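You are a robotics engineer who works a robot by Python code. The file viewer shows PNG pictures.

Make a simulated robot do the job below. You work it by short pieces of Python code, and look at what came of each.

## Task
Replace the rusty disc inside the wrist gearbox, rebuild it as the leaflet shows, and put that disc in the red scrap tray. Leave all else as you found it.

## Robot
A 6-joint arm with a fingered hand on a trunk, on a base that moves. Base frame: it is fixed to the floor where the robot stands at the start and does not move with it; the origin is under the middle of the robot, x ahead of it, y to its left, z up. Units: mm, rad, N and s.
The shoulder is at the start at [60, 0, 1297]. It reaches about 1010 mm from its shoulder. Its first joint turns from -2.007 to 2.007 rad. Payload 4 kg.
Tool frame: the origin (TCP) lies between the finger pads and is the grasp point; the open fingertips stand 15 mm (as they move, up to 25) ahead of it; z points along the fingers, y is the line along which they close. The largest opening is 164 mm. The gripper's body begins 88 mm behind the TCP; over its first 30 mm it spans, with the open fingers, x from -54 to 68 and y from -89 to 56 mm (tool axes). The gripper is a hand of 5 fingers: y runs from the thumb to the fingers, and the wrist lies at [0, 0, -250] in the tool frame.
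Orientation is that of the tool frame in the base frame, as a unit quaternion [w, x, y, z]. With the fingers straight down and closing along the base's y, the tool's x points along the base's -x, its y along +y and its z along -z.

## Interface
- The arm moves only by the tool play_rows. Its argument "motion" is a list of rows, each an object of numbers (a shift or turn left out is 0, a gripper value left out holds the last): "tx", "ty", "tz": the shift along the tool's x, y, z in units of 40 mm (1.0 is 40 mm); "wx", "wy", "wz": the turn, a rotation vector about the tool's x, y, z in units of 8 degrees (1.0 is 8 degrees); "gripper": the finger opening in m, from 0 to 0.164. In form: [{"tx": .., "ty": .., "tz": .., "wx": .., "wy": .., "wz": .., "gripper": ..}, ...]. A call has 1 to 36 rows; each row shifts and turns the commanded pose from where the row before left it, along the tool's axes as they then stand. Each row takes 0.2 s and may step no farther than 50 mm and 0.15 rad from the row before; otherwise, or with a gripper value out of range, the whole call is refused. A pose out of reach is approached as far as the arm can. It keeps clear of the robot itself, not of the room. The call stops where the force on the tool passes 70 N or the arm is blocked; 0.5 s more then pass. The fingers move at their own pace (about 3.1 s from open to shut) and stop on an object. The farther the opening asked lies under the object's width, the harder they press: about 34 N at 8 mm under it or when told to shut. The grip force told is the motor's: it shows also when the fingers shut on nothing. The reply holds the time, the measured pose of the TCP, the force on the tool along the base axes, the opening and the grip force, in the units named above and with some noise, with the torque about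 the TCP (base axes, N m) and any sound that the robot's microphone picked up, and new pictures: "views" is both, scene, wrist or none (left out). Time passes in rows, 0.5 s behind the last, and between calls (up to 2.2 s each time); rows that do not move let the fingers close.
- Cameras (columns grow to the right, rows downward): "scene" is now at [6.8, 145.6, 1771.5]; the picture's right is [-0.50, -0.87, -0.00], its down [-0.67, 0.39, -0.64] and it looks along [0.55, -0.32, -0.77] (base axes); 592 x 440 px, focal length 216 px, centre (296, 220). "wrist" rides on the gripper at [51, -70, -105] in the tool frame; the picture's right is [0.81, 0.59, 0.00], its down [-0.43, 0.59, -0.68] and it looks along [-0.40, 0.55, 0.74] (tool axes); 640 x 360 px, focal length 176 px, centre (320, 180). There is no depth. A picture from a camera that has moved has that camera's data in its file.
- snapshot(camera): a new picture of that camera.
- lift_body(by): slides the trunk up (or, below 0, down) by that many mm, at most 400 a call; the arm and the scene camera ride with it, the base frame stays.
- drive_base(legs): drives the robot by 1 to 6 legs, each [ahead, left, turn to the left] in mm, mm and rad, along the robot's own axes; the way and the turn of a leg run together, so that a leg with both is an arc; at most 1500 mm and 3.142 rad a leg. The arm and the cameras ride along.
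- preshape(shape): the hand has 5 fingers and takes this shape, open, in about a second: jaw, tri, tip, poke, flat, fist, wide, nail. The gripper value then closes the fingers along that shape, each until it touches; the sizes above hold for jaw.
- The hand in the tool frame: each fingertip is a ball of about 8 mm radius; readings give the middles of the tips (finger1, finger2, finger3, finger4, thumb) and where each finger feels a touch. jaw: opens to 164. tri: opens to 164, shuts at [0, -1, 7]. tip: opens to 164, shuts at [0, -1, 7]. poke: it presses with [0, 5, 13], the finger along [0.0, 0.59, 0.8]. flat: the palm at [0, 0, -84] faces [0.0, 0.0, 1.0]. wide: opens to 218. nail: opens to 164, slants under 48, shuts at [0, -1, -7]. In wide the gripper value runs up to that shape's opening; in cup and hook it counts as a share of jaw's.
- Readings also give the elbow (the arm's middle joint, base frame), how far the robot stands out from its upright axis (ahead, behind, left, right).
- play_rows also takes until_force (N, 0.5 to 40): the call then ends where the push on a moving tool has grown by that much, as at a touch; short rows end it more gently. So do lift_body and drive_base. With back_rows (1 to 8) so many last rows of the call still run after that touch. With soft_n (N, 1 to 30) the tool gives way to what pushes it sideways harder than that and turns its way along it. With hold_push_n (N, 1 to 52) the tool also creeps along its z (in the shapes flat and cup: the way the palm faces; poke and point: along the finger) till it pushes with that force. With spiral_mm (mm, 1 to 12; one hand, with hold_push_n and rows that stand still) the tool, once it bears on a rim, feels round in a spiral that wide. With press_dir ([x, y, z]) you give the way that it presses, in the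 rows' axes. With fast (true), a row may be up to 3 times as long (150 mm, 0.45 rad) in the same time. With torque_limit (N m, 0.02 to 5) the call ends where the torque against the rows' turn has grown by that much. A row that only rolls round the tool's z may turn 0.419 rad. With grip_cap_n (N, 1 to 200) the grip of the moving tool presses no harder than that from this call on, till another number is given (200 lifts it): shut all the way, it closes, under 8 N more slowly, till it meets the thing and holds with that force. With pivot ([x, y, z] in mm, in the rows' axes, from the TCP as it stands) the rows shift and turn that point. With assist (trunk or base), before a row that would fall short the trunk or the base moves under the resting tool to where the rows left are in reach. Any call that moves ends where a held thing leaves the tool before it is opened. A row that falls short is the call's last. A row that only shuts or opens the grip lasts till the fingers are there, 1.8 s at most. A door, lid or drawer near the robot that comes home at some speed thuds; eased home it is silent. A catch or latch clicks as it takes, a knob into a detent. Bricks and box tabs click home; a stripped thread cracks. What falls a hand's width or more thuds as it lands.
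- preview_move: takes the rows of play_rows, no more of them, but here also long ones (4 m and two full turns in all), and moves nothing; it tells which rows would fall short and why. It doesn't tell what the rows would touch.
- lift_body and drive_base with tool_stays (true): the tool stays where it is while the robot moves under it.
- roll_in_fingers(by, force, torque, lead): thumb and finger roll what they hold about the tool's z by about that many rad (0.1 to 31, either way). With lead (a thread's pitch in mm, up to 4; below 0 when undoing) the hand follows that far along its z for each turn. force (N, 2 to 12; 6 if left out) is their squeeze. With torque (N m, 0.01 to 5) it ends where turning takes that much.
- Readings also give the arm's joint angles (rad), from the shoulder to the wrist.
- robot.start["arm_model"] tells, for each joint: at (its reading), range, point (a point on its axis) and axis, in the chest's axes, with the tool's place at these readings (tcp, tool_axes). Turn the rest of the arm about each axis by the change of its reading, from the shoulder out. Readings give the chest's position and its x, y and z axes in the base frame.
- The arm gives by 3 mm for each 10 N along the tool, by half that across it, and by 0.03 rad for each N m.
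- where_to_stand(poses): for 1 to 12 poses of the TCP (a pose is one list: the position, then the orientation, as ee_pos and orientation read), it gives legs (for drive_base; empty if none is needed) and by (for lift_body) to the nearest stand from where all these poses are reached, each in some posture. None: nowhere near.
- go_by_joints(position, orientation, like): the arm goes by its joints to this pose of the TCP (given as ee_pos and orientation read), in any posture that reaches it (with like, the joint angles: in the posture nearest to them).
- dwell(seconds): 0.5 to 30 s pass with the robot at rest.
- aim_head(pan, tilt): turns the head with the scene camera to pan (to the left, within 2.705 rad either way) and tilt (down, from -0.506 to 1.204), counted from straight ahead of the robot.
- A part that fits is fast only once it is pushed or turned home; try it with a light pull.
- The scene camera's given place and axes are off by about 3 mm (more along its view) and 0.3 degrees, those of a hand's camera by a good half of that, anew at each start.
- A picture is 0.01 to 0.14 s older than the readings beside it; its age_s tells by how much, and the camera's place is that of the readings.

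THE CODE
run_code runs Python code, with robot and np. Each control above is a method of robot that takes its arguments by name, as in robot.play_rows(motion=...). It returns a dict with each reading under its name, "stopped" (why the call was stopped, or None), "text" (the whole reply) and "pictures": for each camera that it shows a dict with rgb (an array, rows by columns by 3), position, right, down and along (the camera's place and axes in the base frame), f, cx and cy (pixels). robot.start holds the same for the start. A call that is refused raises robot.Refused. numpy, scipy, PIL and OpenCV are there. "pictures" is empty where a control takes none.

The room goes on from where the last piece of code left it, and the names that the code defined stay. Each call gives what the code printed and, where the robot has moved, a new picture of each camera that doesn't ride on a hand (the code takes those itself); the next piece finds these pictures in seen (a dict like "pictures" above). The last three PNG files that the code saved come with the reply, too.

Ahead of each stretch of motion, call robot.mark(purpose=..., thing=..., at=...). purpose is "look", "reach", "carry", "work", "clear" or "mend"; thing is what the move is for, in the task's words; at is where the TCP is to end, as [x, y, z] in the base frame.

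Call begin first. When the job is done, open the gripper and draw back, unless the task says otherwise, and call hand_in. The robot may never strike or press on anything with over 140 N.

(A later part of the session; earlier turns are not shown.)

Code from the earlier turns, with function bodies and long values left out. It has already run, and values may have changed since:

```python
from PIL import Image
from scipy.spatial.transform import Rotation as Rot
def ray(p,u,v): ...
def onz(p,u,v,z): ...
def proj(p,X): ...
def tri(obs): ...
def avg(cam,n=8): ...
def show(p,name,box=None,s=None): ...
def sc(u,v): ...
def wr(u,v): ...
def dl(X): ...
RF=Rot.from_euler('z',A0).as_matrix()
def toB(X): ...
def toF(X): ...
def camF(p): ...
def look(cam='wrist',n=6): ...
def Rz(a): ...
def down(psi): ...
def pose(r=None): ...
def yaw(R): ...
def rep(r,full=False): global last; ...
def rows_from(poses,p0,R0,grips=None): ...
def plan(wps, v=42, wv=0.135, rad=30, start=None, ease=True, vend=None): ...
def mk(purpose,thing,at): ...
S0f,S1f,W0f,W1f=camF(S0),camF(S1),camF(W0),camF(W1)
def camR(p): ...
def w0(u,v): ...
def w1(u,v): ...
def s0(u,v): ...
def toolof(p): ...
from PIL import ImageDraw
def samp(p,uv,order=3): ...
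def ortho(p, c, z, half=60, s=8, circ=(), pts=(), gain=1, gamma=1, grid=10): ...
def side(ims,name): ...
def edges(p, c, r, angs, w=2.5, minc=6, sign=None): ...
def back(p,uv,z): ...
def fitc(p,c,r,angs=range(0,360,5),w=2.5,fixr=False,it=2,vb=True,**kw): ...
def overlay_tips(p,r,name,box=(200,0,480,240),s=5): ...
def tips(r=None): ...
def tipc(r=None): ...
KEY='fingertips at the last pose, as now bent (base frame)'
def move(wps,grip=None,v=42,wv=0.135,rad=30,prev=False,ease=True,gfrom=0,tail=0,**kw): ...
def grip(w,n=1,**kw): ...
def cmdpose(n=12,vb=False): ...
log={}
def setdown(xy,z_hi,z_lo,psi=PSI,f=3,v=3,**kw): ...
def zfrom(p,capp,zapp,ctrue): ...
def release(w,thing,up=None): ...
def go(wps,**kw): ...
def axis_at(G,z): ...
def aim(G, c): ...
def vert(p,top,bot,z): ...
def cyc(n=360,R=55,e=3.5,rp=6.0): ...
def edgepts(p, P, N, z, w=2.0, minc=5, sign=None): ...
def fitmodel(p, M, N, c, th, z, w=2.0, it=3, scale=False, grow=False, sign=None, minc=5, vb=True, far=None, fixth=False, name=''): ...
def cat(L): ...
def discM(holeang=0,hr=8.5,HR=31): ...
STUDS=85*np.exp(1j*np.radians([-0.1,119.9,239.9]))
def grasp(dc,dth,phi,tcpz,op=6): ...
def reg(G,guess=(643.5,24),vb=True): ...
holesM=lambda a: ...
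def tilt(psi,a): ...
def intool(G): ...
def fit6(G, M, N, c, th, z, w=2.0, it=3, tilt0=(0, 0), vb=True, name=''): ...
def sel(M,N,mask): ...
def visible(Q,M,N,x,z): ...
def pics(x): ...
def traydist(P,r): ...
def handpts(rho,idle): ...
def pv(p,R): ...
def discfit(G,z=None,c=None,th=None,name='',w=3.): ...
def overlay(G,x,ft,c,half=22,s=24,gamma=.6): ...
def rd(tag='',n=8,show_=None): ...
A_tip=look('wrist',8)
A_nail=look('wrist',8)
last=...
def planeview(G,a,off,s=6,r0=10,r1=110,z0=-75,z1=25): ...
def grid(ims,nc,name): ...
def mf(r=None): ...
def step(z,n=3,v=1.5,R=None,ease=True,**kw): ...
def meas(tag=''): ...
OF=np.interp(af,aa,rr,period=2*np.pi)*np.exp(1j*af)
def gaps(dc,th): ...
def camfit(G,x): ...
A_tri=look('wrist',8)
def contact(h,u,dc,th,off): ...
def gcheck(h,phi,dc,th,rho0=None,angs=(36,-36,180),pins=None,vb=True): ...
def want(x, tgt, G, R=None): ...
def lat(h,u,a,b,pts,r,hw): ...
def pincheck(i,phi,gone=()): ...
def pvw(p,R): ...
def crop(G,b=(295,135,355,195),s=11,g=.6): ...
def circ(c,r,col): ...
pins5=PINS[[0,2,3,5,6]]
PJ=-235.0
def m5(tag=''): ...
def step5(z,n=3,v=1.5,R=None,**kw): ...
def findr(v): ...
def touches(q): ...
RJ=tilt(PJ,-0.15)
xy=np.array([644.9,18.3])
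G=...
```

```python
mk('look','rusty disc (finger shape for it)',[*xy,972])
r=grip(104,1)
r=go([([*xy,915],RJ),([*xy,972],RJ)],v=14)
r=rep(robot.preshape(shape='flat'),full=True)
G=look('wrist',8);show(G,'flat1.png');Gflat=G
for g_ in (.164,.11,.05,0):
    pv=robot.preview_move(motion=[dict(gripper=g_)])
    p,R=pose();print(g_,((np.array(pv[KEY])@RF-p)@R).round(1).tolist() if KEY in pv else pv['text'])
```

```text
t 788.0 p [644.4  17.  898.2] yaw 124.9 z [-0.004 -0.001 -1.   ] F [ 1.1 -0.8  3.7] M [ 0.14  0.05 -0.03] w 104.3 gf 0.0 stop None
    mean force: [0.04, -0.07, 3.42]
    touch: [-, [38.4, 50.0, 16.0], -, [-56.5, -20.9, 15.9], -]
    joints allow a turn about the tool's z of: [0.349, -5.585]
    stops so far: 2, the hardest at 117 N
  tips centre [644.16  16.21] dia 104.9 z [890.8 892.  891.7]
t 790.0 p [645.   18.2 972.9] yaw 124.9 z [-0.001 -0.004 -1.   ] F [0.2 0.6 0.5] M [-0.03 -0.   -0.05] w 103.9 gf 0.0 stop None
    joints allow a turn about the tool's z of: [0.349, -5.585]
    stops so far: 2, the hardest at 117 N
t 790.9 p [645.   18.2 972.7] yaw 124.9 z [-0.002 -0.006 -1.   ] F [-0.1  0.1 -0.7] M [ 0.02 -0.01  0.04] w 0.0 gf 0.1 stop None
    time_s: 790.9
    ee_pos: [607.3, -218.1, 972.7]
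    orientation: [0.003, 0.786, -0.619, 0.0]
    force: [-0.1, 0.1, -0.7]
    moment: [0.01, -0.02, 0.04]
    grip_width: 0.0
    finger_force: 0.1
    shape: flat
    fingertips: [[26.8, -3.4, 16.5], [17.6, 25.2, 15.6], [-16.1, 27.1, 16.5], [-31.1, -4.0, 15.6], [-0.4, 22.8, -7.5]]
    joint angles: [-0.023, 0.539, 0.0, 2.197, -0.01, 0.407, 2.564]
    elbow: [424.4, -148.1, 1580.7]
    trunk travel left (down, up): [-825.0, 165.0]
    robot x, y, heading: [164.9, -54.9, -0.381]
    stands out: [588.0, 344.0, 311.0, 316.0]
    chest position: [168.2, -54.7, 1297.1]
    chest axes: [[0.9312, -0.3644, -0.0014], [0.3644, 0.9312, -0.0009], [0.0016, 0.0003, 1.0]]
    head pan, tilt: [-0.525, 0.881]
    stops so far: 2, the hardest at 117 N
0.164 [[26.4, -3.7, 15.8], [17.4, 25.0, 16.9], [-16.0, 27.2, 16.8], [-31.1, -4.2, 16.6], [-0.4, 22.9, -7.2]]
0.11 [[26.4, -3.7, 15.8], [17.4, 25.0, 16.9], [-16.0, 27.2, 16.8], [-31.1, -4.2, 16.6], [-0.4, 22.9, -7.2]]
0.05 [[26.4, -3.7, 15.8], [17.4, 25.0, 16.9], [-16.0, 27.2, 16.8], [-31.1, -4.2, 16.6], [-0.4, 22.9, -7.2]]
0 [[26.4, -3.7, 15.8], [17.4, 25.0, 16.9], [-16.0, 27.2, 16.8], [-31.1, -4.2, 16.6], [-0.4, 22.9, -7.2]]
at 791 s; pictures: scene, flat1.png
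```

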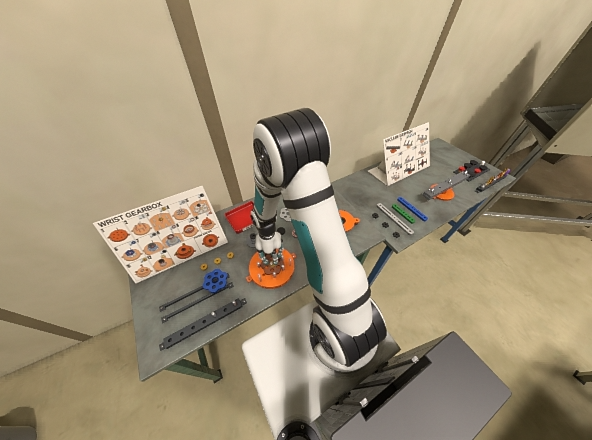

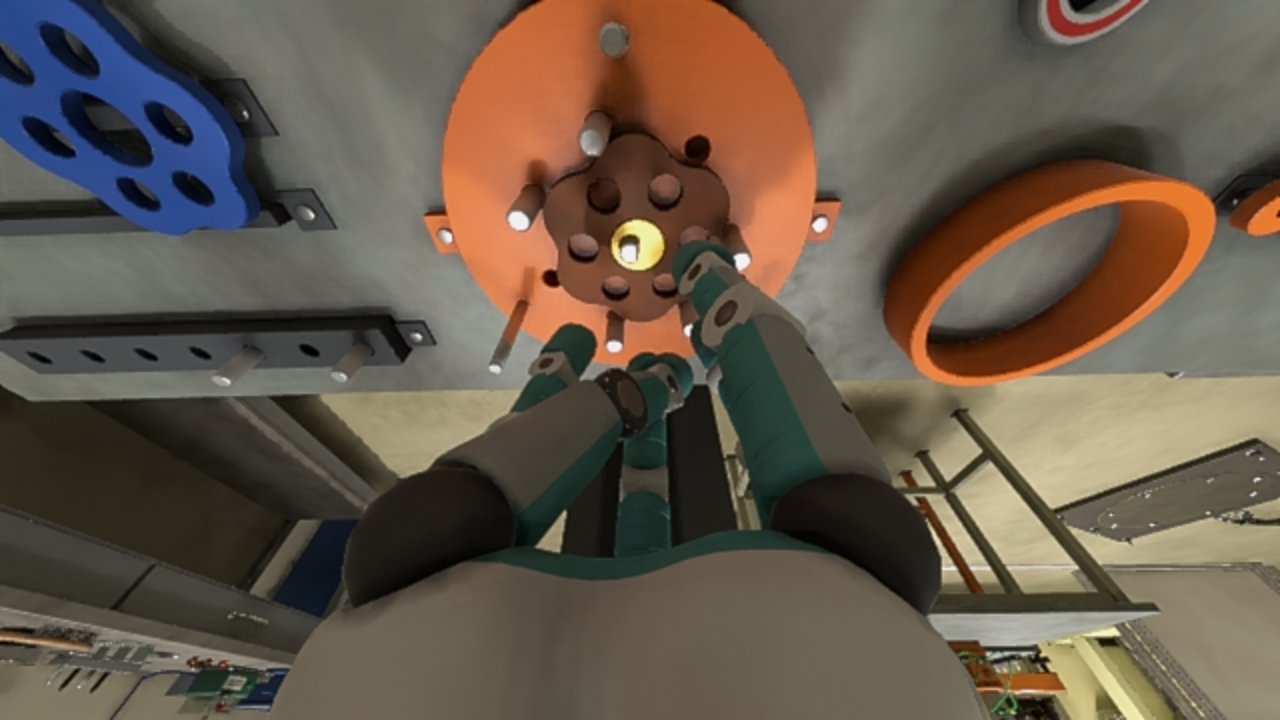

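```python
def pic_of(k):
    v=log[k];return v if isinstance(v,dict) and 'rgb' in v else [a for a in v if isinstance(a,dict) and 'rgb' in a][0]
L=[('W0f',W0f,90),('ring',pic_of('ring_grip'),76.7),('floor5',pic_of('rd_floor5'),59.9),('blue',pic_of('blue_grip'),49.5),('bear',pic_of('bear_grip'),30.4),('pinA',pic_of('pinA_grip'),10.1)]
o=Image.new('RGB',(1800,1200))
for i,(n,g,rho) in enumerate(L):
    im=planeview(g,180,-9.0,s=6,r0=0,r1=100,z0=-75,z1=25) if rho<70 else planeview(g,180,-9.0,s=6,r0=20,r1=120,z0=-75,z1=25)
    r0=0 if rho<70 else 20
    dr=ImageDraw.Draw(im);dr.ellipse([(rho-8-r0)*6,(7-8+75)*6,(rho+8-r0)*6,(7+8+75)*6],outline='red');dr.text((300,20),n,fill='white')
    o.paste(im,((i%3)*600,(i//3)*600))
o.save('slant_t.png')
```

```text
at 791 s; pictures: slant_t.png
```

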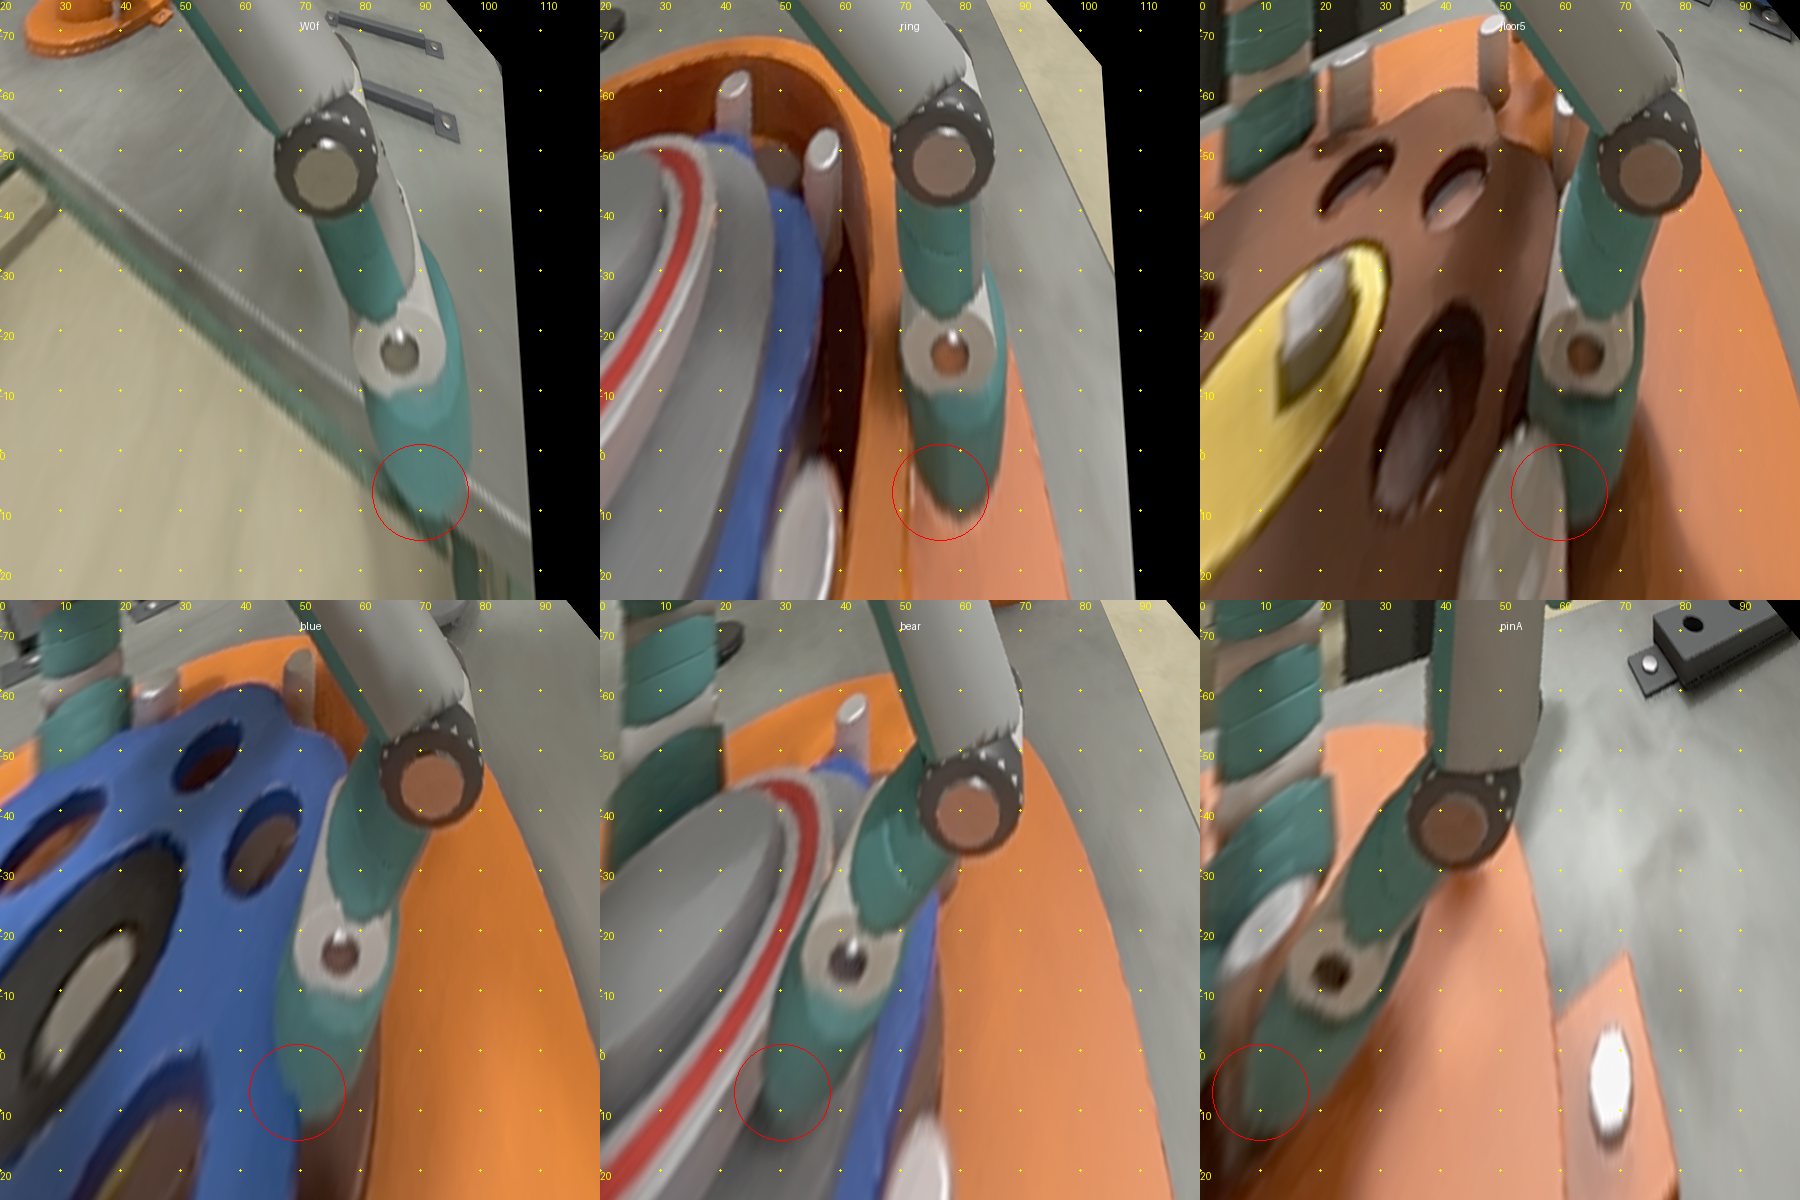

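```python
L=[('cam',pic_of('cam_grip'),21.1,-9.1),('camset',pic_of('cam_set'),20.1,-8.1),('A_nail',A_nail,None,0),('A_tip',A_tip,None,0),('A_tri',A_tri,None,0),('cap',pic_of('cap_grip'),25.2,5.7)]
o=Image.new('RGB',(1800,1200))
for i,(n,g,rho,zz) in enumerate(L):
    im=planeview(g,180,-9.0,s=6,r0=0,r1=100,z0=-75,z1=25);dr=ImageDraw.Draw(im)
    if rho: dr.ellipse([(rho-8)*6,(zz-8+75)*6,(rho+8)*6,(zz+8+75)*6],outline='red')
    dr.text((300,20),n,fill='white');o.paste(im,((i%3)*600,(i//3)*600))
o.save('slant_n.png')
o=Image.new('RGB',(1800,900))
o.paste(crop(pic_of('cam_grip'),(270,120,370,220),9,.6),(0,0));o.paste(crop(Gflat,(255,105,385,235),7,.6),(900,0));o.save('tips_n.png')
```

```text
at 791 s; pictures: slant_n.png, tips_n.png
```

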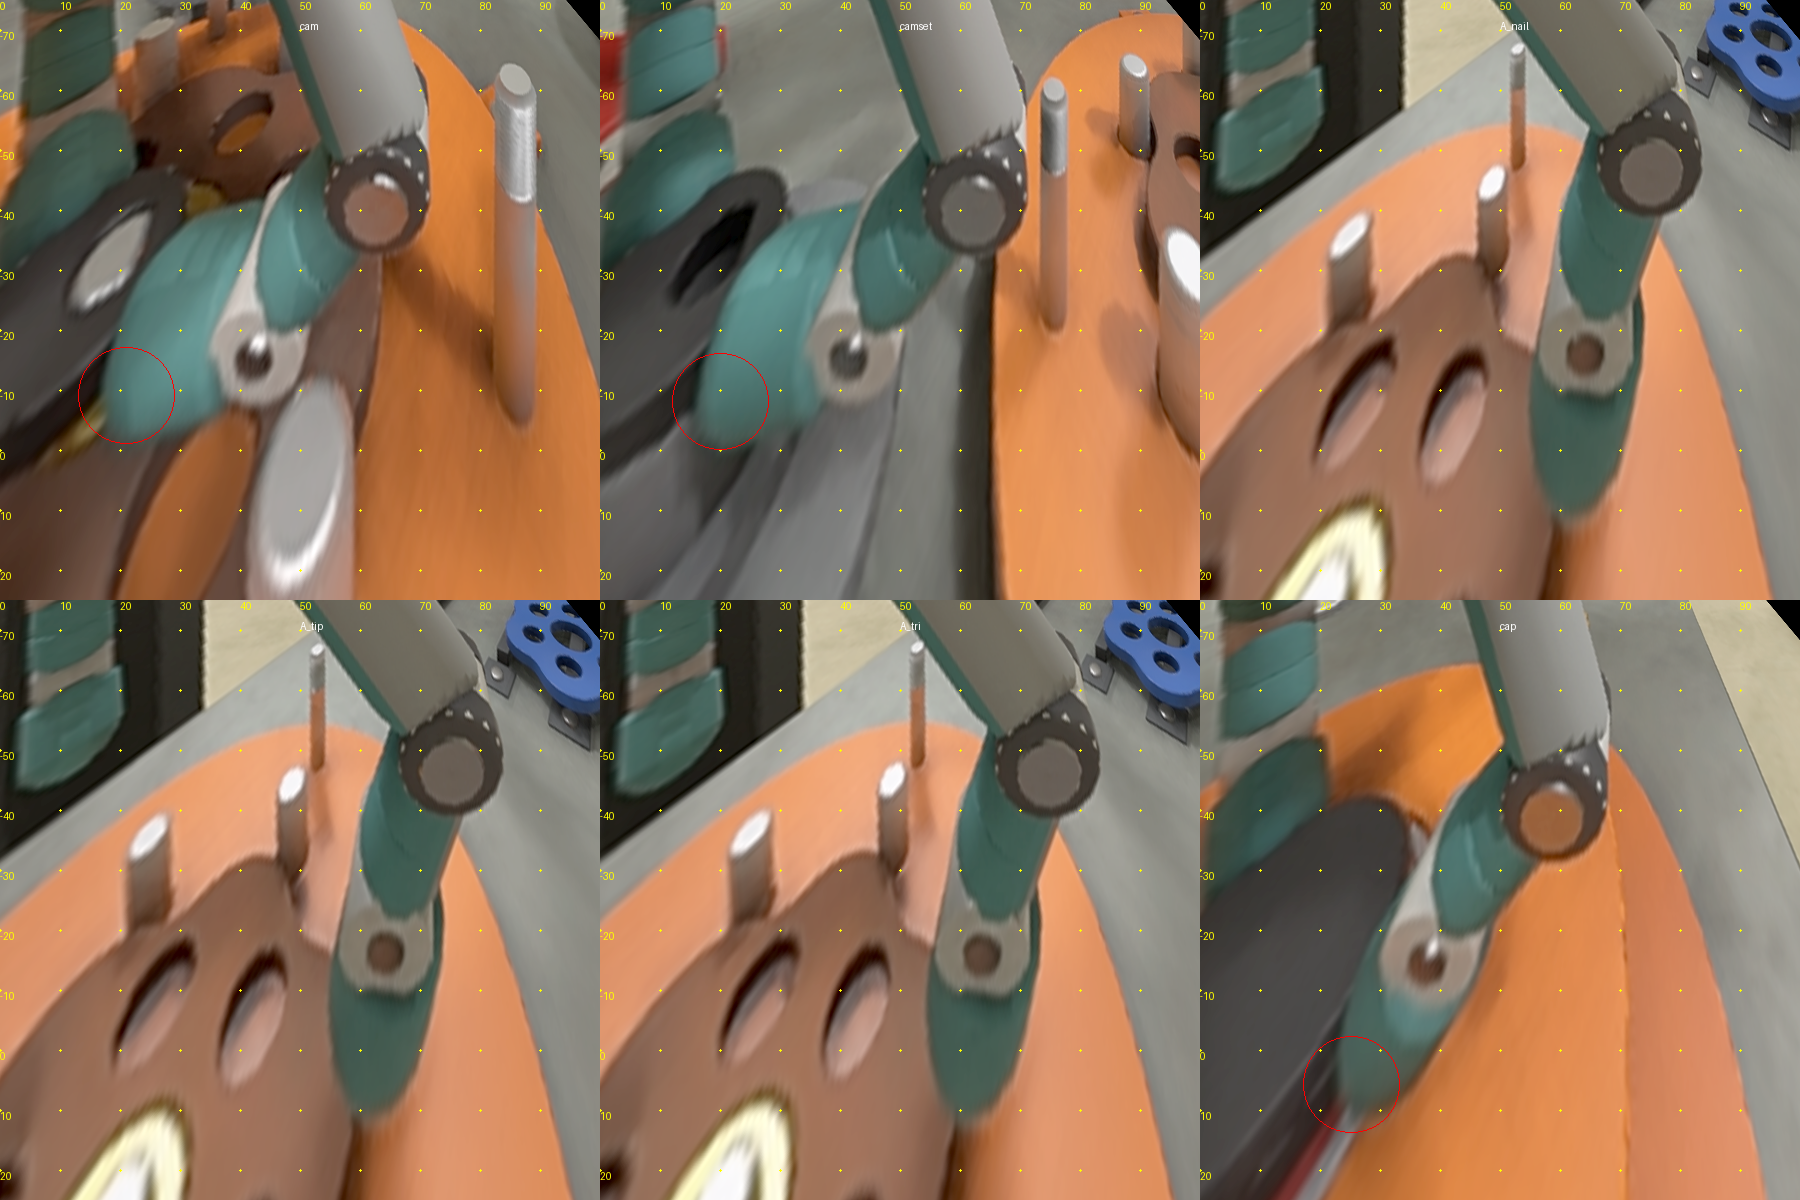

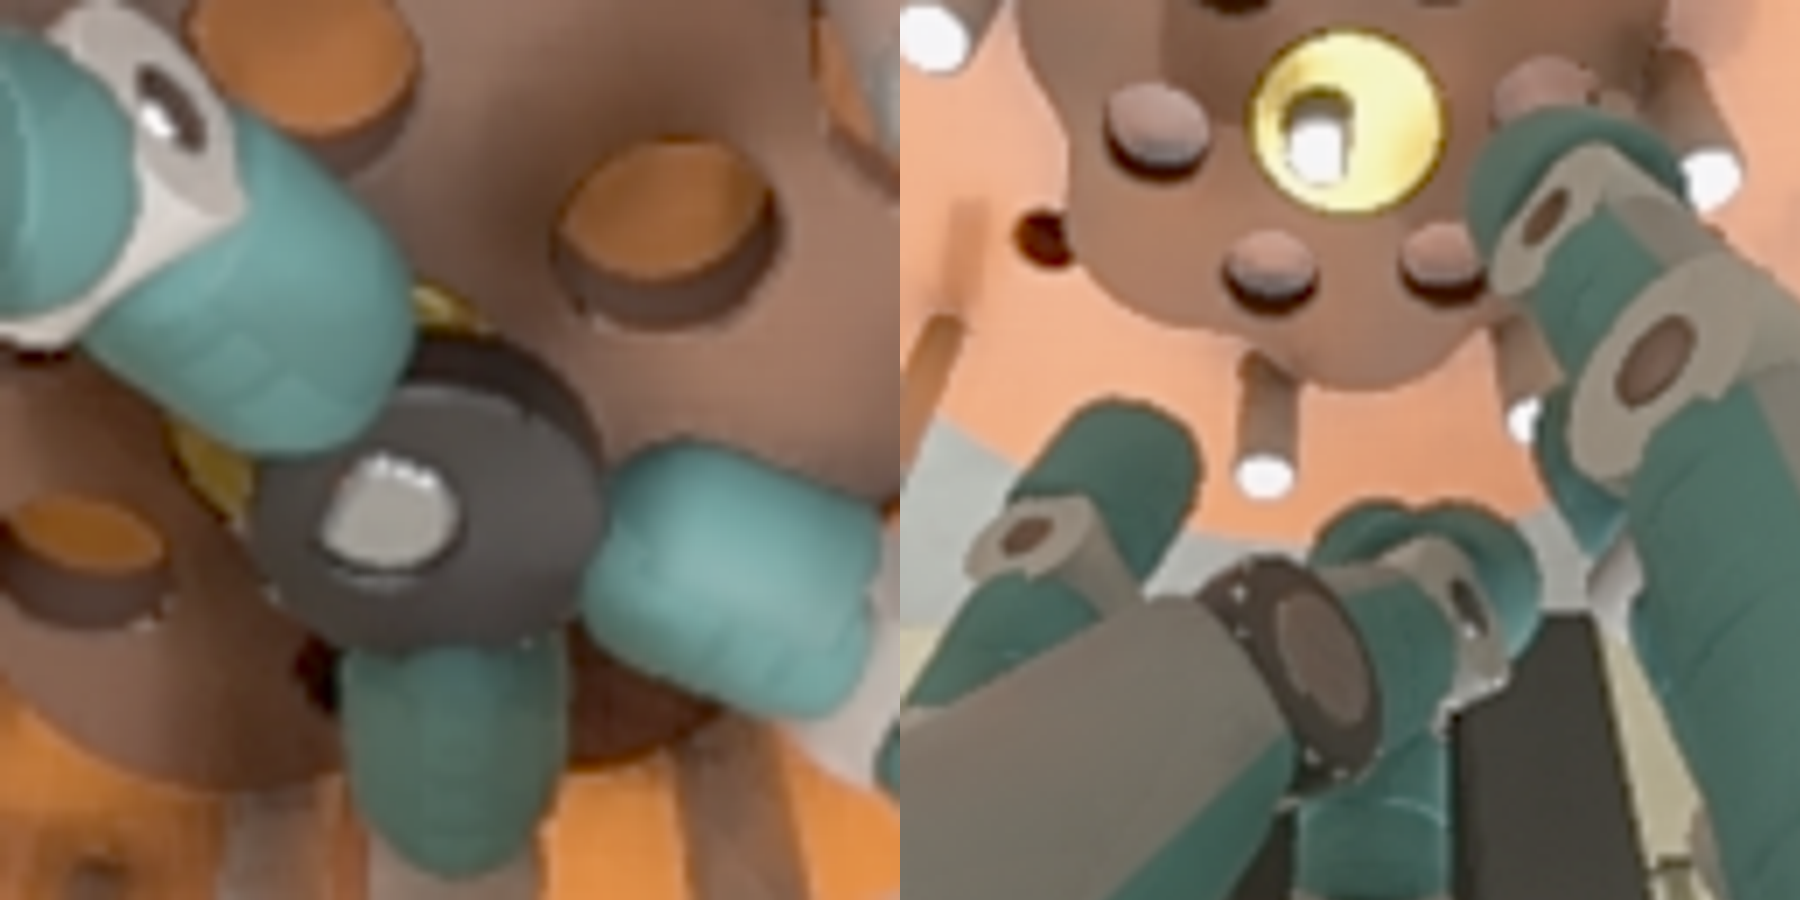

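```python
def contact2(h,u,dc,th,off):
    P=dc+OF*np.exp(1j*np.radians(th));rho=np.arange(92,15,-0.25)
    D=abs((h+rho*u)[:,None]-P[None,::2]);m=D.min(1);k=np.argmax(m<=off)
    if m[k]>off: return np.nan,0,1
    i=D[k].argmin();return rho[k],P[::2][i],(h+rho[k]*u-P[::2][i])/m[k]
def clr(h,u,a,b,pts,r,hw):
    q=(pts-h)/u;return (np.hypot(np.maximum(np.maximum(a-q.real,q.real-b),0),np.maximum(abs(q.imag)-hw,0))-r-np.maximum(hw-abs(q.imag),0)*((q.real>a)&(q.real<b))).min()
def gc2(h,phi,dc,th,offs,pins):
    U=[np.exp(1j*np.radians(phi+a)) for a in (36,-36,180)];Cn=[contact2(h,u,dc,th,o) for u,o in zip(U,offs)]
    rho=np.array([c[0] for c in Cn]);r0=np.nanmax(rho)+4
    pc=np.array([clr(h,u,r_-6,r0+11,pins,5,9.5) for u,r_ in zip(U,rho)])
    sc=np.array([clr(h,u,r_-6,max(r0+10,88),STUDS,4,10.3) for u,r_ in zip(U,rho)])
    ic=np.array([min(clr(h,np.exp(1j*np.radians(phi+a)),65,125,STUDS,4,10.3),clr(h,np.exp(1j*np.radians(phi+a)),82,125,pins,5,9.5)) for a in(108,-108)])
    an=np.array([np.degrees(np.angle(c[2]/u)) for c,u in zip(Cn,U)])
    Pc=np.array([c[1] for c in Cn])-dc;sh=np.linalg.lstsq(np.array([Pc.real,Pc.imag,np.ones(3)]),[0,0,1],rcond=None)[0]
    return dict(rho=rho,pin=pc.round(1),stud=sc.round(1),idle=ic.round(1),ang=an.round(),share=sh.round(2),m=min(pc.min(),sc.min(),ic.min()))
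dc=0-3.9j;th=2.6;out=[]
for opt,offs in ((1,(3.5,3.5,7.5)),(2,(7.5,7.5,3.5))):
  for phi in np.arange(0,360,3.):
    u=np.exp(1j*np.radians(phi));best=None
    for e in np.arange(9,22,1.5):
      for lat_ in (-4,-2,0,2,4):
        h=dc+u*((e if opt==1 else -e)+1j*lat_)
        o=gc2(h,phi,dc,th,offs,pins5);rs=o['rho'][:2] if opt==1 else o['rho'][2:]
        if np.isnan(o['rho']).any() or rs.min()<38.3 or rs.max()>41.5 or abs(o['ang']).max()>24: continue
        if best is None or o['m']>best[0]['m']: best=(o,e,lat_)
    if best and best[0]['m']>0: print(opt,phi,best[1:],{k:np.round(v,1).tolist() if k!='share' else v.tolist() for k,v in best[0].items()})
```

```text
1 3.0 (np.float64(10.5), 2) {'rho': [39.0, 41.5, 70.2], 'pin': [2.1, 22.3, 2.1], 'stud': [31.7, 27.4, 55.5], 'idle': [8.1, 18.2], 'ang': [-10.0, -5.0, -4.0], 'share': [0.25, 0.32, 0.44], 'm': 2.1}
1 6.0 (np.float64(10.5), 0) {'rho': [40.2, 40.8, 70.2], 'pin': [3.2, 21.6, 7.0], 'stud': [33.6, 25.3, 50.7], 'idle': [2.8, 22.9], 'ang': [-16.0, -13.0, 4.0], 'share': [0.27, 0.29, 0.44], 'm': 2.8}
1 63.0 (np.float64(12.0), 0) {'rho': [38.8, 39.0, 71.8], 'pin': [10.5, 2.2, 11.1], 'stud': [22.5, 28.0, 1.4], 'idle': [16.8, 37.2], 'ang': [-1.0, -4.0, -1.0], 'share': [0.28, 0.28, 0.44], 'm': 1.4}
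1 66.0 (np.float64(12.0), 0) {'rho': [38.8, 39.8, 71.8], 'pin': [13.0, 5.1, 8.8], 'stud': [18.1, 32.0, 1.0], 'idle': [17.2, 34.0], 'ang': [-14.0, -16.0, 3.0], 'share': [0.27, 0.29, 0.44], 'm': 1.0}
1 69.0 (np.float64(12.0), -2) {'rho': [39.8, 39.2, 71.2], 'pin': [13.9, 6.4, 4.1], 'stud': [15.2, 34.3, 3.8], 'idle': [15.9, 30.1], 'ang': [-21.0, -17.0, 11.0], 'share': [0.3, 0.26, 0.44], 'm': 3.8}
1 117.0 (np.float64(12.0), 2) {'rho': [38.8, 39.8, 71.2], 'pin': [1.7, 9.1, 8.4], 'stud': [30.2, 31.0, 54.3], 'idle': [16.8, 6.1], 'ang': [15.0, 18.0, -9.0], 'share': [0.26, 0.3, 0.44], 'm': 1.7}
1 120.0 (np.float64(12.0), 0) {'rho': [39.5, 38.8, 71.8], 'pin': [0.4, 10.5, 13.1], 'stud': [32.3, 28.9, 59.2], 'idle': [12.0, 11.1], 'ang': [12.0, 12.0, -3.0], 'share': [0.29, 0.27, 0.44], 'm': 0.4}
1 159.0 (np.float64(18.0), 0) {'rho': [40.2, 38.8, 72.5], 'pin': [4.3, 12.7, 21.1], 'stud': [52.5, 3.0, 21.0], 'idle': [7.5, 14.0], 'ang': [-10.0, 24.0, -24.0], 'share': [0.28, 0.22, 0.5], 'm': 3.0}
1 279.0 (np.float64(18.0), -2) {'rho': [41.2, 38.5, 73.2], 'pin': [13.6, 1.1, 19.5], 'stud': [60.1, 1.0, 17.9], 'idle': [4.4, 21.6], 'ang': [-14.0, 24.0, -20.0], 'share': [0.32, 0.19, 0.49], 'm': 1.0}
2 75.0 (np.float64(13.5), 4) {'rho': [67.5, 66.0, 41.5], 'pin': [26.0, 1.9, 3.6], 'stud': [4.2, 31.6, 4.9], 'idle': [36.7, 49.2], 'ang': [10.0, -15.0, 4.0], 'share': [0.23, 0.36, 0.41], 'm': 1.9}
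2 132.0 (np.float64(15.0), 4) {'rho': [68.2, 67.5, 40.5], 'pin': [1.6, 9.3, 18.4], 'stud': [56.2, 26.4, 55.4], 'idle': [0.8, 1.3], 'ang': [7.0, 11.0, 0.0], 'share': [0.25, 0.35, 0.39], 'm': 0.8}
2 135.0 (np.float64(15.0), 4) {'rho': [68.5, 67.0, 40.0], 'pin': [4.6, 11.9, 20.8], 'stud': [53.3, 22.8, 52.5], 'idle': [5.1, 5.4], 'ang': [12.0, -9.0, 7.0], 'share': [0.24, 0.36, 0.4], 'm': 4.6}
2 138.0 (np.float64(15.0), 4) {'rho': [68.2, 67.8, 39.5], 'pin': [7.5, 14.5, 23.1], 'stud': [50.2, 19.4, 49.4], 'idle': [9.3, 9.4], 'ang': [15.0, -24.0, 8.0], 'share': [0.23, 0.36, 0.41], 'm': 7.5}
2 144.0 (np.float64(13.5), 4) {'rho': [66.8, 69.2, 39.2], 'pin': [8.9, 20.8, 27.3], 'stud': [45.1, 12.2, 42.7], 'idle': [16.3, 18.6], 'ang': [21.0, -24.0, 14.0], 'share': [0.22, 0.34, 0.43], 'm': 8.9}
2 147.0 (np.float64(12.0), 2) {'rho': [67.0, 67.8, 38.8], 'pin': [8.3, 23.1, 30.6], 'stud': [44.7, 8.6, 37.1], 'idle': [19.6, 24.2], 'ang': [17.0, -24.0, 22.0], 'share': [0.24, 0.32, 0.45], 'm': 8.3}
2 150.0 (np.float64(10.5), 2) {'rho': [65.5, 67.8, 39.2], 'pin': [6.1, 27.1, 29.8], 'stud': [42.8, 5.9, 33.4], 'idle': [22.3, 26.8], 'ang': [19.0, -18.0, 17.0], 'share': [0.24, 0.3, 0.46], 'm': 5.9}
2 153.0 (np.float64(10.5), 0) {'rho': [66.5, 66.8, 38.5], 'pin': [4.6, 28.5, 25.4], 'stud': [41.6, 4.9, 27.6], 'idle': [26.9, 30.5], 'ang': [20.0, -20.0, -2.0], 'share': [0.27, 0.27, 0.46], 'm': 4.6}
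2 156.0 (np.float64(12.0), -4) {'rho': [70.0, 64.8, 38.8], 'pin': [3.9, 27.3, 19.2], 'stud': [41.1, 3.7, 19.7], 'idle': [25.2, 33.4], 'ang': [18.0, -24.0, -19.0], 'share': [0.33, 0.22, 0.45], 'm': 3.7}
2 159.0 (np.float64(10.5), -4) {'rho': [68.2, 64.5, 41.2], 'pin': [1.9, 31.4, 16.8], 'stud': [39.0, 2.3, 15.7], 'idle': [24.4, 30.1], 'ang': [20.0, -18.0, -20.0], 'share': [0.34, 0.22, 0.45], 'm': 1.9}
2 288.0 (np.float64(13.5), 2) {'rho': [62.0, 71.5, 39.2], 'pin': [24.3, 9.1, 23.1], 'stud': [29.1, 0.2, 4.0], 'idle': [32.7, 24.5], 'ang': [-2.0, -1.0, -22.0], 'share': [0.3, 0.29, 0.41], 'm': 0.2}
2 291.0 (np.float64(12.0), 4) {'rho': [60.5, 71.0, 41.0], 'pin': [21.3, 3.8, 23.6], 'stud': [24.9, 5.3, 1.5], 'idle': [32.5, 23.1], 'ang': [-12.0, 6.0, -22.0], 'share': [0.27, 0.32, 0.41], 'm': 1.5}
at 791 s; pictures: none, as the robot has not moved
```

```python
for phi in np.arange(0,360,2.):
    u=np.exp(1j*np.radians(phi));best=None
    for e in np.arange(18,33,1.):
      for lat_ in (-3,-1.5,0,1.5,3):
        h=dc+u*(e+1j*lat_)
        o=gc2(h,phi,dc,th,(3.5,3.5,8),pins5);rs=o['rho'][:2]
        if np.isnan(o['rho']).any() or o['rho'][2]>84.5 or rs.max()>33 or np.ptp(rs)>3 or abs(o['ang']).max()>26: continue
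        if best is None or o['m']>best[0]['m']: best=(o,e,lat_)
    if best and best[0]['m']>-1: print(phi,best[1:],{k:np.round(v,1).tolist() if k!='share' else v.tolist() for k,v in best[0].items()})
```

```text
12.0 (np.float64(22.0), -3) {'rho': [30.8, 32.8, 80.8], 'pin': [-0.7, 12.9, 5.0], 'stud': [31.0, 13.2, 42.0], 'idle': [3.6, 22.1], 'ang': [-7.0, -8.0, 15.0], 'share': [0.33, 0.2, 0.47], 'm': -0.7}
14.0 (np.float64(23.0), -3) {'rho': [29.5, 32.5, 81.2], 'pin': [0.4, 10.7, 2.9], 'stud': [32.5, 9.9, 40.0], 'idle': [1.5, 22.4], 'ang': [-11.0, -3.0, 19.0], 'share': [0.33, 0.2, 0.47], 'm': 0.4}
56.0 (np.float64(21.0), 3) {'rho': [32.5, 32.2, 80.5], 'pin': [1.2, 3.0, 1.7], 'stud': [35.3, 26.0, 4.1], 'idle': [19.2, 36.4], 'ang': [14.0, -2.0, -14.0], 'share': [0.21, 0.33, 0.46], 'm': 1.2}
58.0 (np.float64(21.0), 3) {'rho': [31.8, 32.8, 80.8], 'pin': [3.1, 5.0, 3.6], 'stud': [32.5, 28.8, 3.9], 'idle': [18.4, 34.4], 'ang': [14.0, -9.0, -10.0], 'share': [0.2, 0.33, 0.46], 'm': 3.1}
60.0 (np.float64(22.0), 3) {'rho': [30.5, 32.8, 82.0], 'pin': [4.3, 7.5, 5.6], 'stud': [30.2, 32.2, 3.6], 'idle': [17.8, 31.4], 'ang': [15.0, -6.0, -9.0], 'share': [0.21, 0.33, 0.47], 'm': 3.6}
62.0 (np.float64(21.0), 0) {'rho': [32.5, 32.2, 81.2], 'pin': [4.3, 6.5, 10.3], 'stud': [29.2, 31.9, 3.2], 'idle': [14.4, 29.5], 'ang': [12.0, -13.0, -0.0], 'share': [0.27, 0.27, 0.46], 'm': 3.2}
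64.0 (np.float64(21.0), -1.5) {'rho': [33.0, 31.8, 81.2], 'pin': [4.8, 7.2, 9.6], 'stud': [27.5, 33.4, 3.0], 'idle': [12.8, 27.0], 'ang': [7.0, -12.0, 5.0], 'share': [0.3, 0.24, 0.46], 'm': 3.0}
66.0 (np.float64(23.0), -3) {'rho': [31.8, 30.0, 83.0], 'pin': [4.2, 9.2, 6.4], 'stud': [27.0, 36.0, 3.7], 'idle': [11.0, 22.6], 'ang': [5.0, -13.0, 10.0], 'share': [0.33, 0.2, 0.47], 'm': 3.7}
68.0 (np.float64(21.0), -3) {'rho': [32.5, 32.0, 80.8], 'pin': [7.0, 9.3, 4.4], 'stud': [22.8, 37.5, 5.1], 'idle': [12.0, 22.3], 'ang': [7.0, -11.0, 11.0], 'share': [0.33, 0.2, 0.46], 'm': 4.4}
70.0 (np.float64(23.0), -1.5) {'rho': [29.5, 32.5, 82.5], 'pin': [8.7, 5.2, 3.8], 'stud': [19.8, 42.4, 5.9], 'idle': [13.2, 18.6], 'ang': [1.0, -3.0, 11.0], 'share': [0.31, 0.23, 0.47], 'm': 3.8}
72.0 (np.float64(25.0), -3) {'rho': [28.2, 30.5, 83.8], 'pin': [7.9, 3.4, 0.4], 'stud': [19.1, 44.9, 9.5], 'idle': [11.7, 14.0], 'ang': [2.0, -3.0, 17.0], 'share': [0.34, 0.19, 0.47], 'm': 0.4}
112.0 (np.float64(25.0), 3) {'rho': [30.8, 27.8, 83.5], 'pin': [13.4, 12.5, 2.6], 'stud': [16.8, 28.5, 48.5], 'idle': [21.2, 10.7], 'ang': [5.0, 5.0, -18.0], 'share': [0.19, 0.34, 0.47], 'm': 2.6}
114.0 (np.float64(22.0), 3) {'rho': [32.5, 30.8, 81.0], 'pin': [9.7, 12.8, 4.7], 'stud': [21.2, 27.9, 50.4], 'idle': [20.6, 10.9], 'ang': [7.0, 0.0, -14.0], 'share': [0.2, 0.34, 0.47], 'm': 4.7}
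116.0 (np.float64(23.0), 1.5) {'rho': [32.2, 29.8, 82.8], 'pin': [9.6, 14.2, 8.1], 'stud': [22.0, 26.2, 53.9], 'idle': [18.8, 12.4], 'ang': [5.0, 0.0, -9.0], 'share': [0.23, 0.31, 0.47], 'm': 8.1}
118.0 (np.float64(24.0), 1.5) {'rho': [30.8, 29.5, 84.0], 'pin': [8.2, 16.8, 10.1], 'stud': [24.0, 23.1, 55.9], 'idle': [18.6, 12.5], 'ang': [6.0, -7.0, -8.0], 'share': [0.23, 0.31, 0.47], 'm': 8.2}
120.0 (np.float64(24.0), 0) {'rho': [31.2, 29.2, 84.2], 'pin': [7.4, 17.5, 13.3], 'stud': [25.2, 21.8, 59.3], 'idle': [17.2, 14.5], 'ang': [8.0, -7.0, -3.0], 'share': [0.26, 0.27, 0.47], 'm': 7.4}
122.0 (np.float64(24.0), -1.5) {'rho': [31.5, 29.0, 84.2], 'pin': [6.7, 18.3, 16.5], 'stud': [26.4, 20.5, 59.5], 'idle': [16.1, 16.8], 'ang': [4.0, -11.0, 3.0], 'share': [0.29, 0.24, 0.47], 'm': 6.7}
124.0 (np.float64(24.0), -1.5) {'rho': [30.8, 29.8, 84.2], 'pin': [4.7, 20.2, 18.3], 'stud': [28.8, 17.9, 57.6], 'idle': [16.6, 17.7], 'ang': [9.0, -12.0, 4.0], 'share': [0.3, 0.23, 0.47], 'm': 4.7}
126.0 (np.float64(24.0), -3) {'rho': [31.0, 29.2, 84.0], 'pin': [3.9, 20.9, 21.3], 'stud': [29.9, 16.4, 54.1], 'idle': [14.0, 20.3], 'ang': [4.0, -11.0, 9.0], 'share': [0.33, 0.2, 0.47], 'm': 3.9}
128.0 (np.float64(24.0), -3) {'rho': [30.2, 30.0, 83.8], 'pin': [1.9, 22.8, 23.0], 'stud': [32.1, 13.7, 52.2], 'idle': [11.2, 21.6], 'ang': [8.0, -11.0, 13.0], 'share': [0.33, 0.2, 0.47], 'm': 1.9}
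130.0 (np.float64(25.0), -3) {'rho': [28.8, 30.0, 84.2], 'pin': [0.5, 25.3, 24.5], 'stud': [33.6, 10.3, 50.2], 'idle': [9.3, 23.4], 'ang': [1.0, -6.0, 14.0], 'share': [0.34, 0.19, 0.47], 'm': 0.5}
306.0 (np.float64(24.0), 0) {'rho': [29.0, 31.5, 84.2], 'pin': [31.4, -1.0, 22.1], 'stud': [29.6, 42.4, 9.5], 'idle': [23.9, 15.9], 'ang': [7.0, -8.0, 3.0], 'share': [0.27, 0.26, 0.47], 'm': -1.0}
308.0 (np.float64(24.0), -1.5) {'rho': [29.2, 31.0, 84.0], 'pin': [31.8, -0.4, 18.7], 'stud': [28.1, 43.6, 10.4], 'idle': [22.8, 13.3], 'ang': [7.0, -6.0, 8.0], 'share': [0.31, 0.23, 0.47], 'm': -0.4}
310.0 (np.float64(24.0), -1.5) {'rho': [28.8, 31.8, 83.5], 'pin': [30.4, 1.4, 16.7], 'stud': [25.2, 46.0, 11.7], 'idle': [20.9, 11.0], 'ang': [1.0, -6.0, 10.0], 'share': [0.31, 0.22, 0.47], 'm': 1.4}
312.0 (np.float64(25.0), -3) {'rho': [28.2, 30.5, 83.8], 'pin': [30.5, 2.6, 13.1], 'stud': [24.2, 47.6, 14.7], 'idle': [18.5, 7.3], 'ang': [1.0, -4.0, 15.0], 'share': [0.34, 0.19, 0.47], 'm': 2.6}
314.0 (np.float64(23.0), -3) {'rho': [29.5, 32.5, 81.2], 'pin': [27.6, 3.3, 11.2], 'stud': [20.1, 48.7, 16.7], 'idle': [15.5, 6.8], 'ang': [-9.0, -7.0, 19.0], 'share': [0.33, 0.2, 0.47], 'm': 3.3}
at 791 s; pictures: none, as the robot has not moved
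```

```python
PH=119.;PA=PH-90;RA=tilt(PA,-0.8);R0=RA
u=np.exp(1j*np.radians(PH));hoff=u*(23.5+0.7j)
print(gc2(dc+hoff,PH,dc,th,(3.5,3.5,8),pins5))
TGT=(down(PA).T@np.array([-hoff.real,-hoff.imag,0]))[:2];print('disc in tool wanted',TGT)
xy=np.array([645.2,20.2])+[hoff.real,hoff.imag]
mk('reach','rusty disc',[*xy,897])
r=rep(robot.preshape(shape='tri'))
p0,_=cmdpose()
wp=[([*(p0[:2]+(xy-p0[:2])*k/4),974],down(-235+(PA+235)*k/4)) for k in (1,2,3)]+[([*xy,972],RA)]
r=go(wp,grip=159,v=30,wv=0.14,rad=2,tail=1)
G,x=meas('hover');p,R=toolof(G);print('tool',p,yaw(R),R[:,2]);print(cmdpose(vb=True)[0]);print(np.array(last['fingertips']))
show(G,'as_1.png')
```

```text
{'rho': array([31.5 , 29.75, 83.75]), 'pin': array([ 7.6, 16.8, 11.8]), 'stud': array([24.9, 22.8, 57.7]), 'idle': array([17.9, 13.5]), 'ang': array([ 8., -4., -5.]), 'share': array([0.25, 0.29, 0.47]), 'm': np.float64(7.564288254618393)}
disc in tool wanted [ -0.7 -23.5]
t 791.8 p [645.1  18.2 972.7] yaw 124.9 z [-0.002 -0.006 -1.   ] F [-0.5  0.4  0.8] M [ 0.   -0.01  0.02] w 162.6 gf 0.1 stop None
    stops so far: 2, the hardest at 117 N
t 799.3 p [633.1  40.7 973.6] yaw 29.2 z [-0.004  0.014 -1.   ] F [-0.7  0.2 -0.4] M [ 0.01 -0.03 -0.01] w 159.3 gf 0.0 stop None
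    joints allow a turn about the tool's z of: [5.061, -0.873]
    stops so far: 2, the hardest at 117 N
   >> hover disc in tool [  1.58 -26.56  78.45] top at f2,f3,th [81.4 79.7 77.2] disc [643.1  17.9 893. ] th 2.2 tilt [-0.  -1.2] spread 0.0 r [87.3 87.2 88.2] z [7.2 7.9 6.3]
tool [632.12940806  40.92463764 971.83941513] 29.14799267819307 [-0.00686042  0.01158573 -0.99990935]
  cmd [633.35  41.42 972.54] yaw 29.0 [-0.0084  0.0126 -0.9999] meas-cmd [-0.3 -0.7  1.1]
[633.35004865  41.41757697 972.53872832]
[[ 111.1  -36.1   -8.8]
 [  50.8   71.     7.2]
 [ -50.6   71.     7.9]
 [-113.   -35.6  -11.2]
 [   0.8  -88.2    6.3]]
at 799 s; pictures: scene, as_1.png
```

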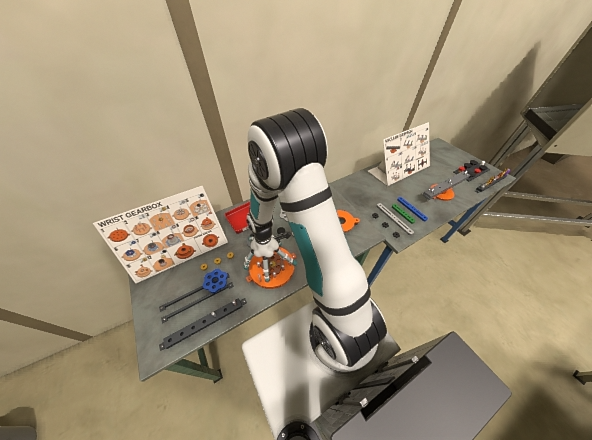

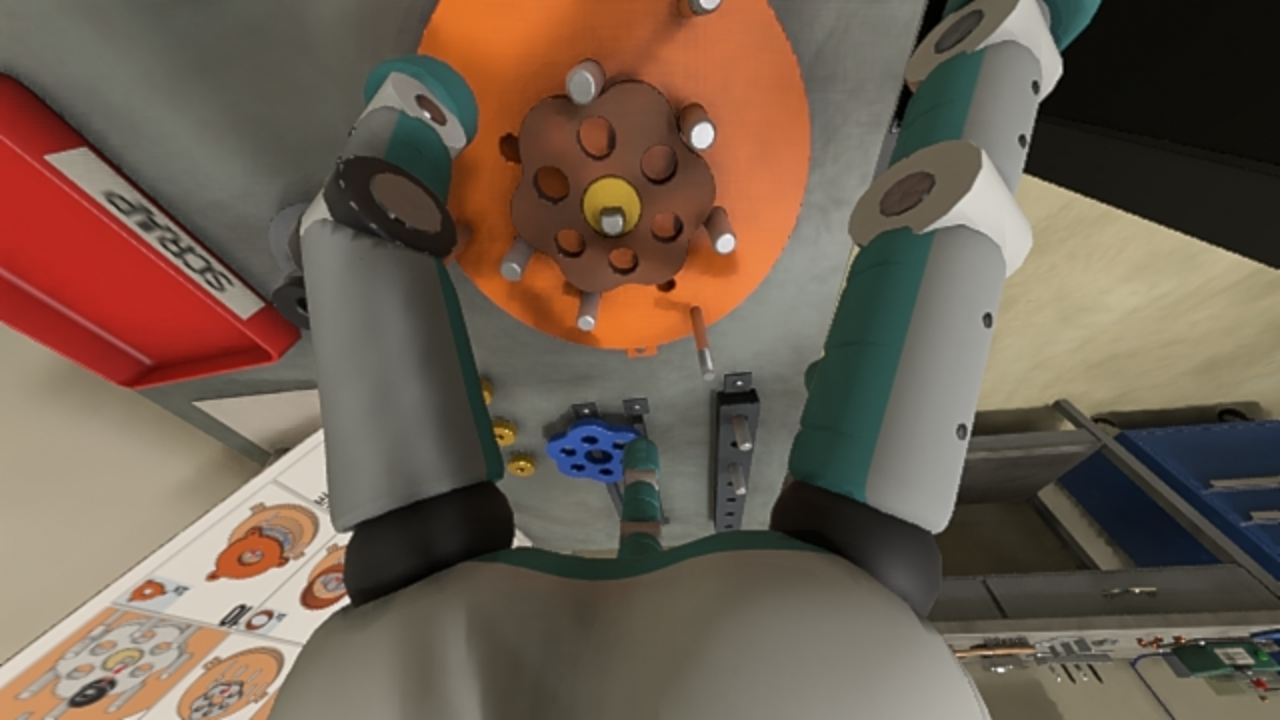

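```python
xy=np.array([633.6,39.6])
r=move([([*xy,930],RA)],v=12,until_force=4)
rd.c=np.array([644.,18.5]);rd.z=891.5;rd.th=2.6
G,x=meas('930');p,R=toolof(G);print('tool',p,yaw(R),R[:,2]);print(cmdpose(vb=True)[0]);print('want',want(x,TGT,G))
show(G,'as_2.png')
```

```text
t 801.4 p [632.7  38.2 931.1] yaw 28.9 z [-0.003  0.012 -1.   ] F [0.3 0.4 0.3] M [ 0.01  0.01 -0.02] w 159.3 gf 0.0 stop None
    joints allow a turn about the tool's z of: [5.061, -0.873]
    stops so far: 2, the hardest at 117 N
   >> 930 disc in tool [  0.2  -24.37  37.66] top at f2,f3,th [39.2 38.7 36.9] disc [643.3  17.7 891.7] th 2.2 tilt [ 0.  -0.3] spread 0.0 r [87.3 87.2 88.2] z [7.2 7.9 6.3]
tool [631.86232027  38.70448774 929.67245188] 28.95912810537376 [-0.00559845  0.01070453 -0.99992703]
  cmd [633.59  39.69 929.99] yaw 29.0 [-0.0067  0.0127 -0.9999] meas-cmd [-0.9 -1.5  1.1]
[633.59071136  39.68944431 929.99358799]
want [633.11399912  38.85946417]
at 801 s; pictures: scene, as_2.png
```

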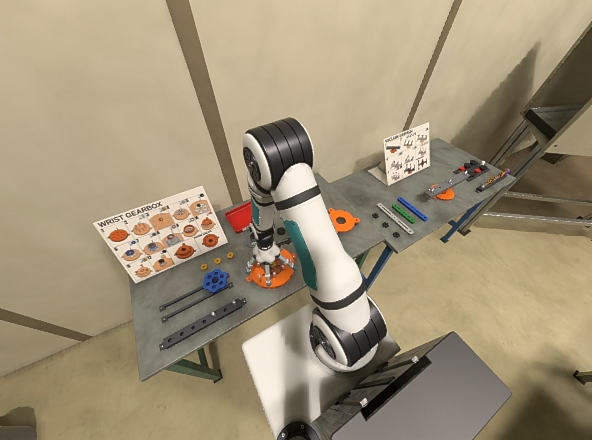

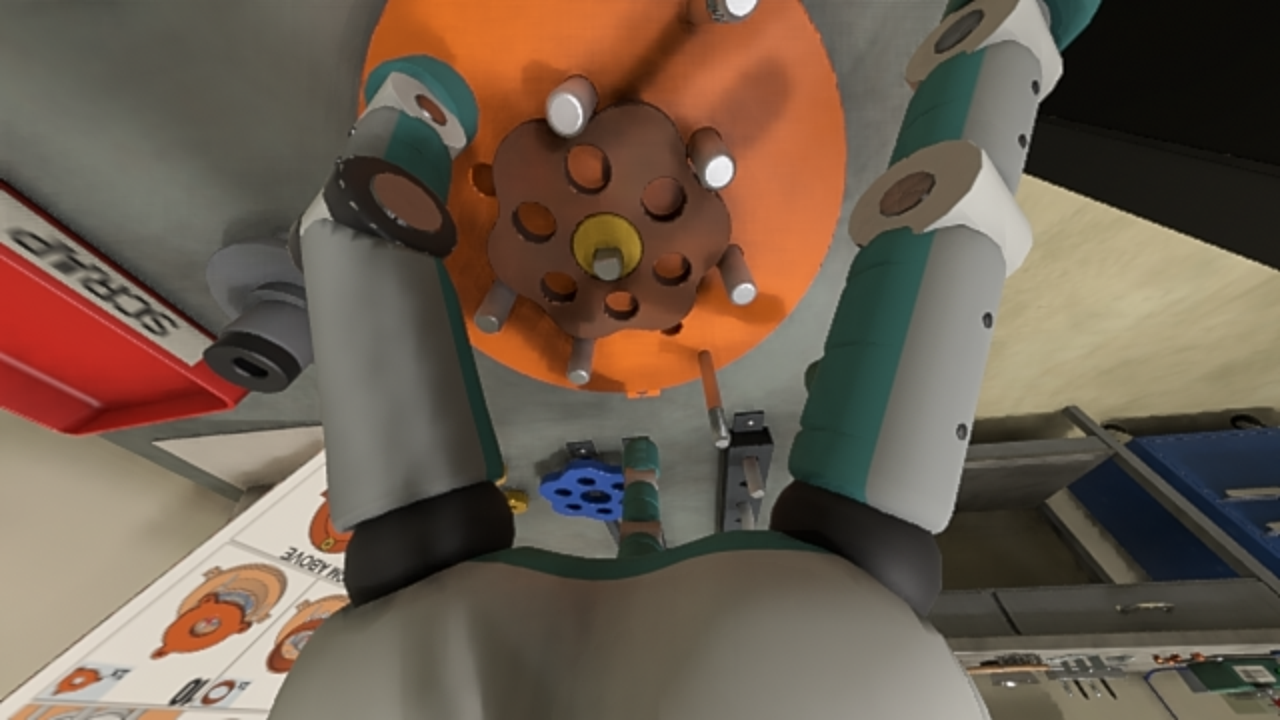

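```python
xy=np.array([633.3,38.9])
r=move([([*xy,906],RA)],v=5,ease=False,until_force=3)
if not r['stopped']: r=move([([*xy,894],RA)],v=2,ease=False,until_force=3)
def m3(tag=''):
    G,x=meas(tag);T=np.array(last['fingertips']);p,R=toolof(G)
    c_=R.T@(x[:3]-p);W=(R@T.T).T+p
    P=(x[0]+1j*x[1])+OF*np.exp(1j*x[3])
    d=np.array([abs(P-(w[0]+1j*w[1])).min() for w in W])
    n_=R.T@Rot.from_rotvec([x[4],x[5],0]).apply([0,0,-1.]);ztop=c_[2]-((T[:,:2]*.9-c_[:2])@n_[:2])/n_[2]
    k=[1,2,4];print('   >> off wall',d[k].round(1),'tip below top',(T[:,2]-ztop)[k].round(1),'idle r',np.hypot(T[[0,3],0],T[[0,3],1]).round(),T[[0,3],2])
    return G,x
G,x=m3('floor');print(cmdpose(vb=True)[0])
```

```text
t 802.9 p [632.1  38.3 906.1] yaw 28.9 z [-0.003  0.012 -1.   ] F [ 0.1 -0.5  0.2] M [0.01 0.02 0.  ] w 159.3 gf 0.2 stop None
    joints allow a turn about the tool's z of: [5.061, -0.873]
    stops so far: 2, the hardest at 117 N
t 804.8 p [633.   39.6 896.4] yaw 28.9 z [-0.003  0.012 -1.   ] F [-0.3 -0.2  1.3] M [-0.11 -0.08 -0.02] w 159.5 gf 0.1 stop stopped in row 6: the force on the tool changed by as much as was asked; the commanded pose now lies on the row's line, as far along as the tool got
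    touch: [-, -, -, -, [-0.1, -88.2, 14.0]]
    joints allow a turn about the tool's z of: [5.061, -0.873]
    stops so far: 2, the hardest at 117 N
    stopped in row 6: the force on the tool changed by as much as was asked; the commanded pose now lies on the row's line, as far along as the tool got
   >> floor disc in tool [ -0.08 -23.29   3.48] top at f2,f3,th [4.3 4.3 2.9] disc [643.3  18.7 892.7] th 2.6 tilt [ 0.1 -0. ] spread 0.0 r [87.3 87.2 88.8] z [7.2 7.9 7. ]
   >> off wall [58.6 59.6 13.1] tip below top [2.9 3.6 4.1] idle r [117. 118.] [ -8.8 -11.2]
  cmd [633.    38.95 896.13] yaw 29.0 [-0.0065  0.0127 -0.9999] meas-cmd [0.  0.6 0.3]
[632.99604298  38.95378783 896.13421802]
at 805 s; pictures: scene
```

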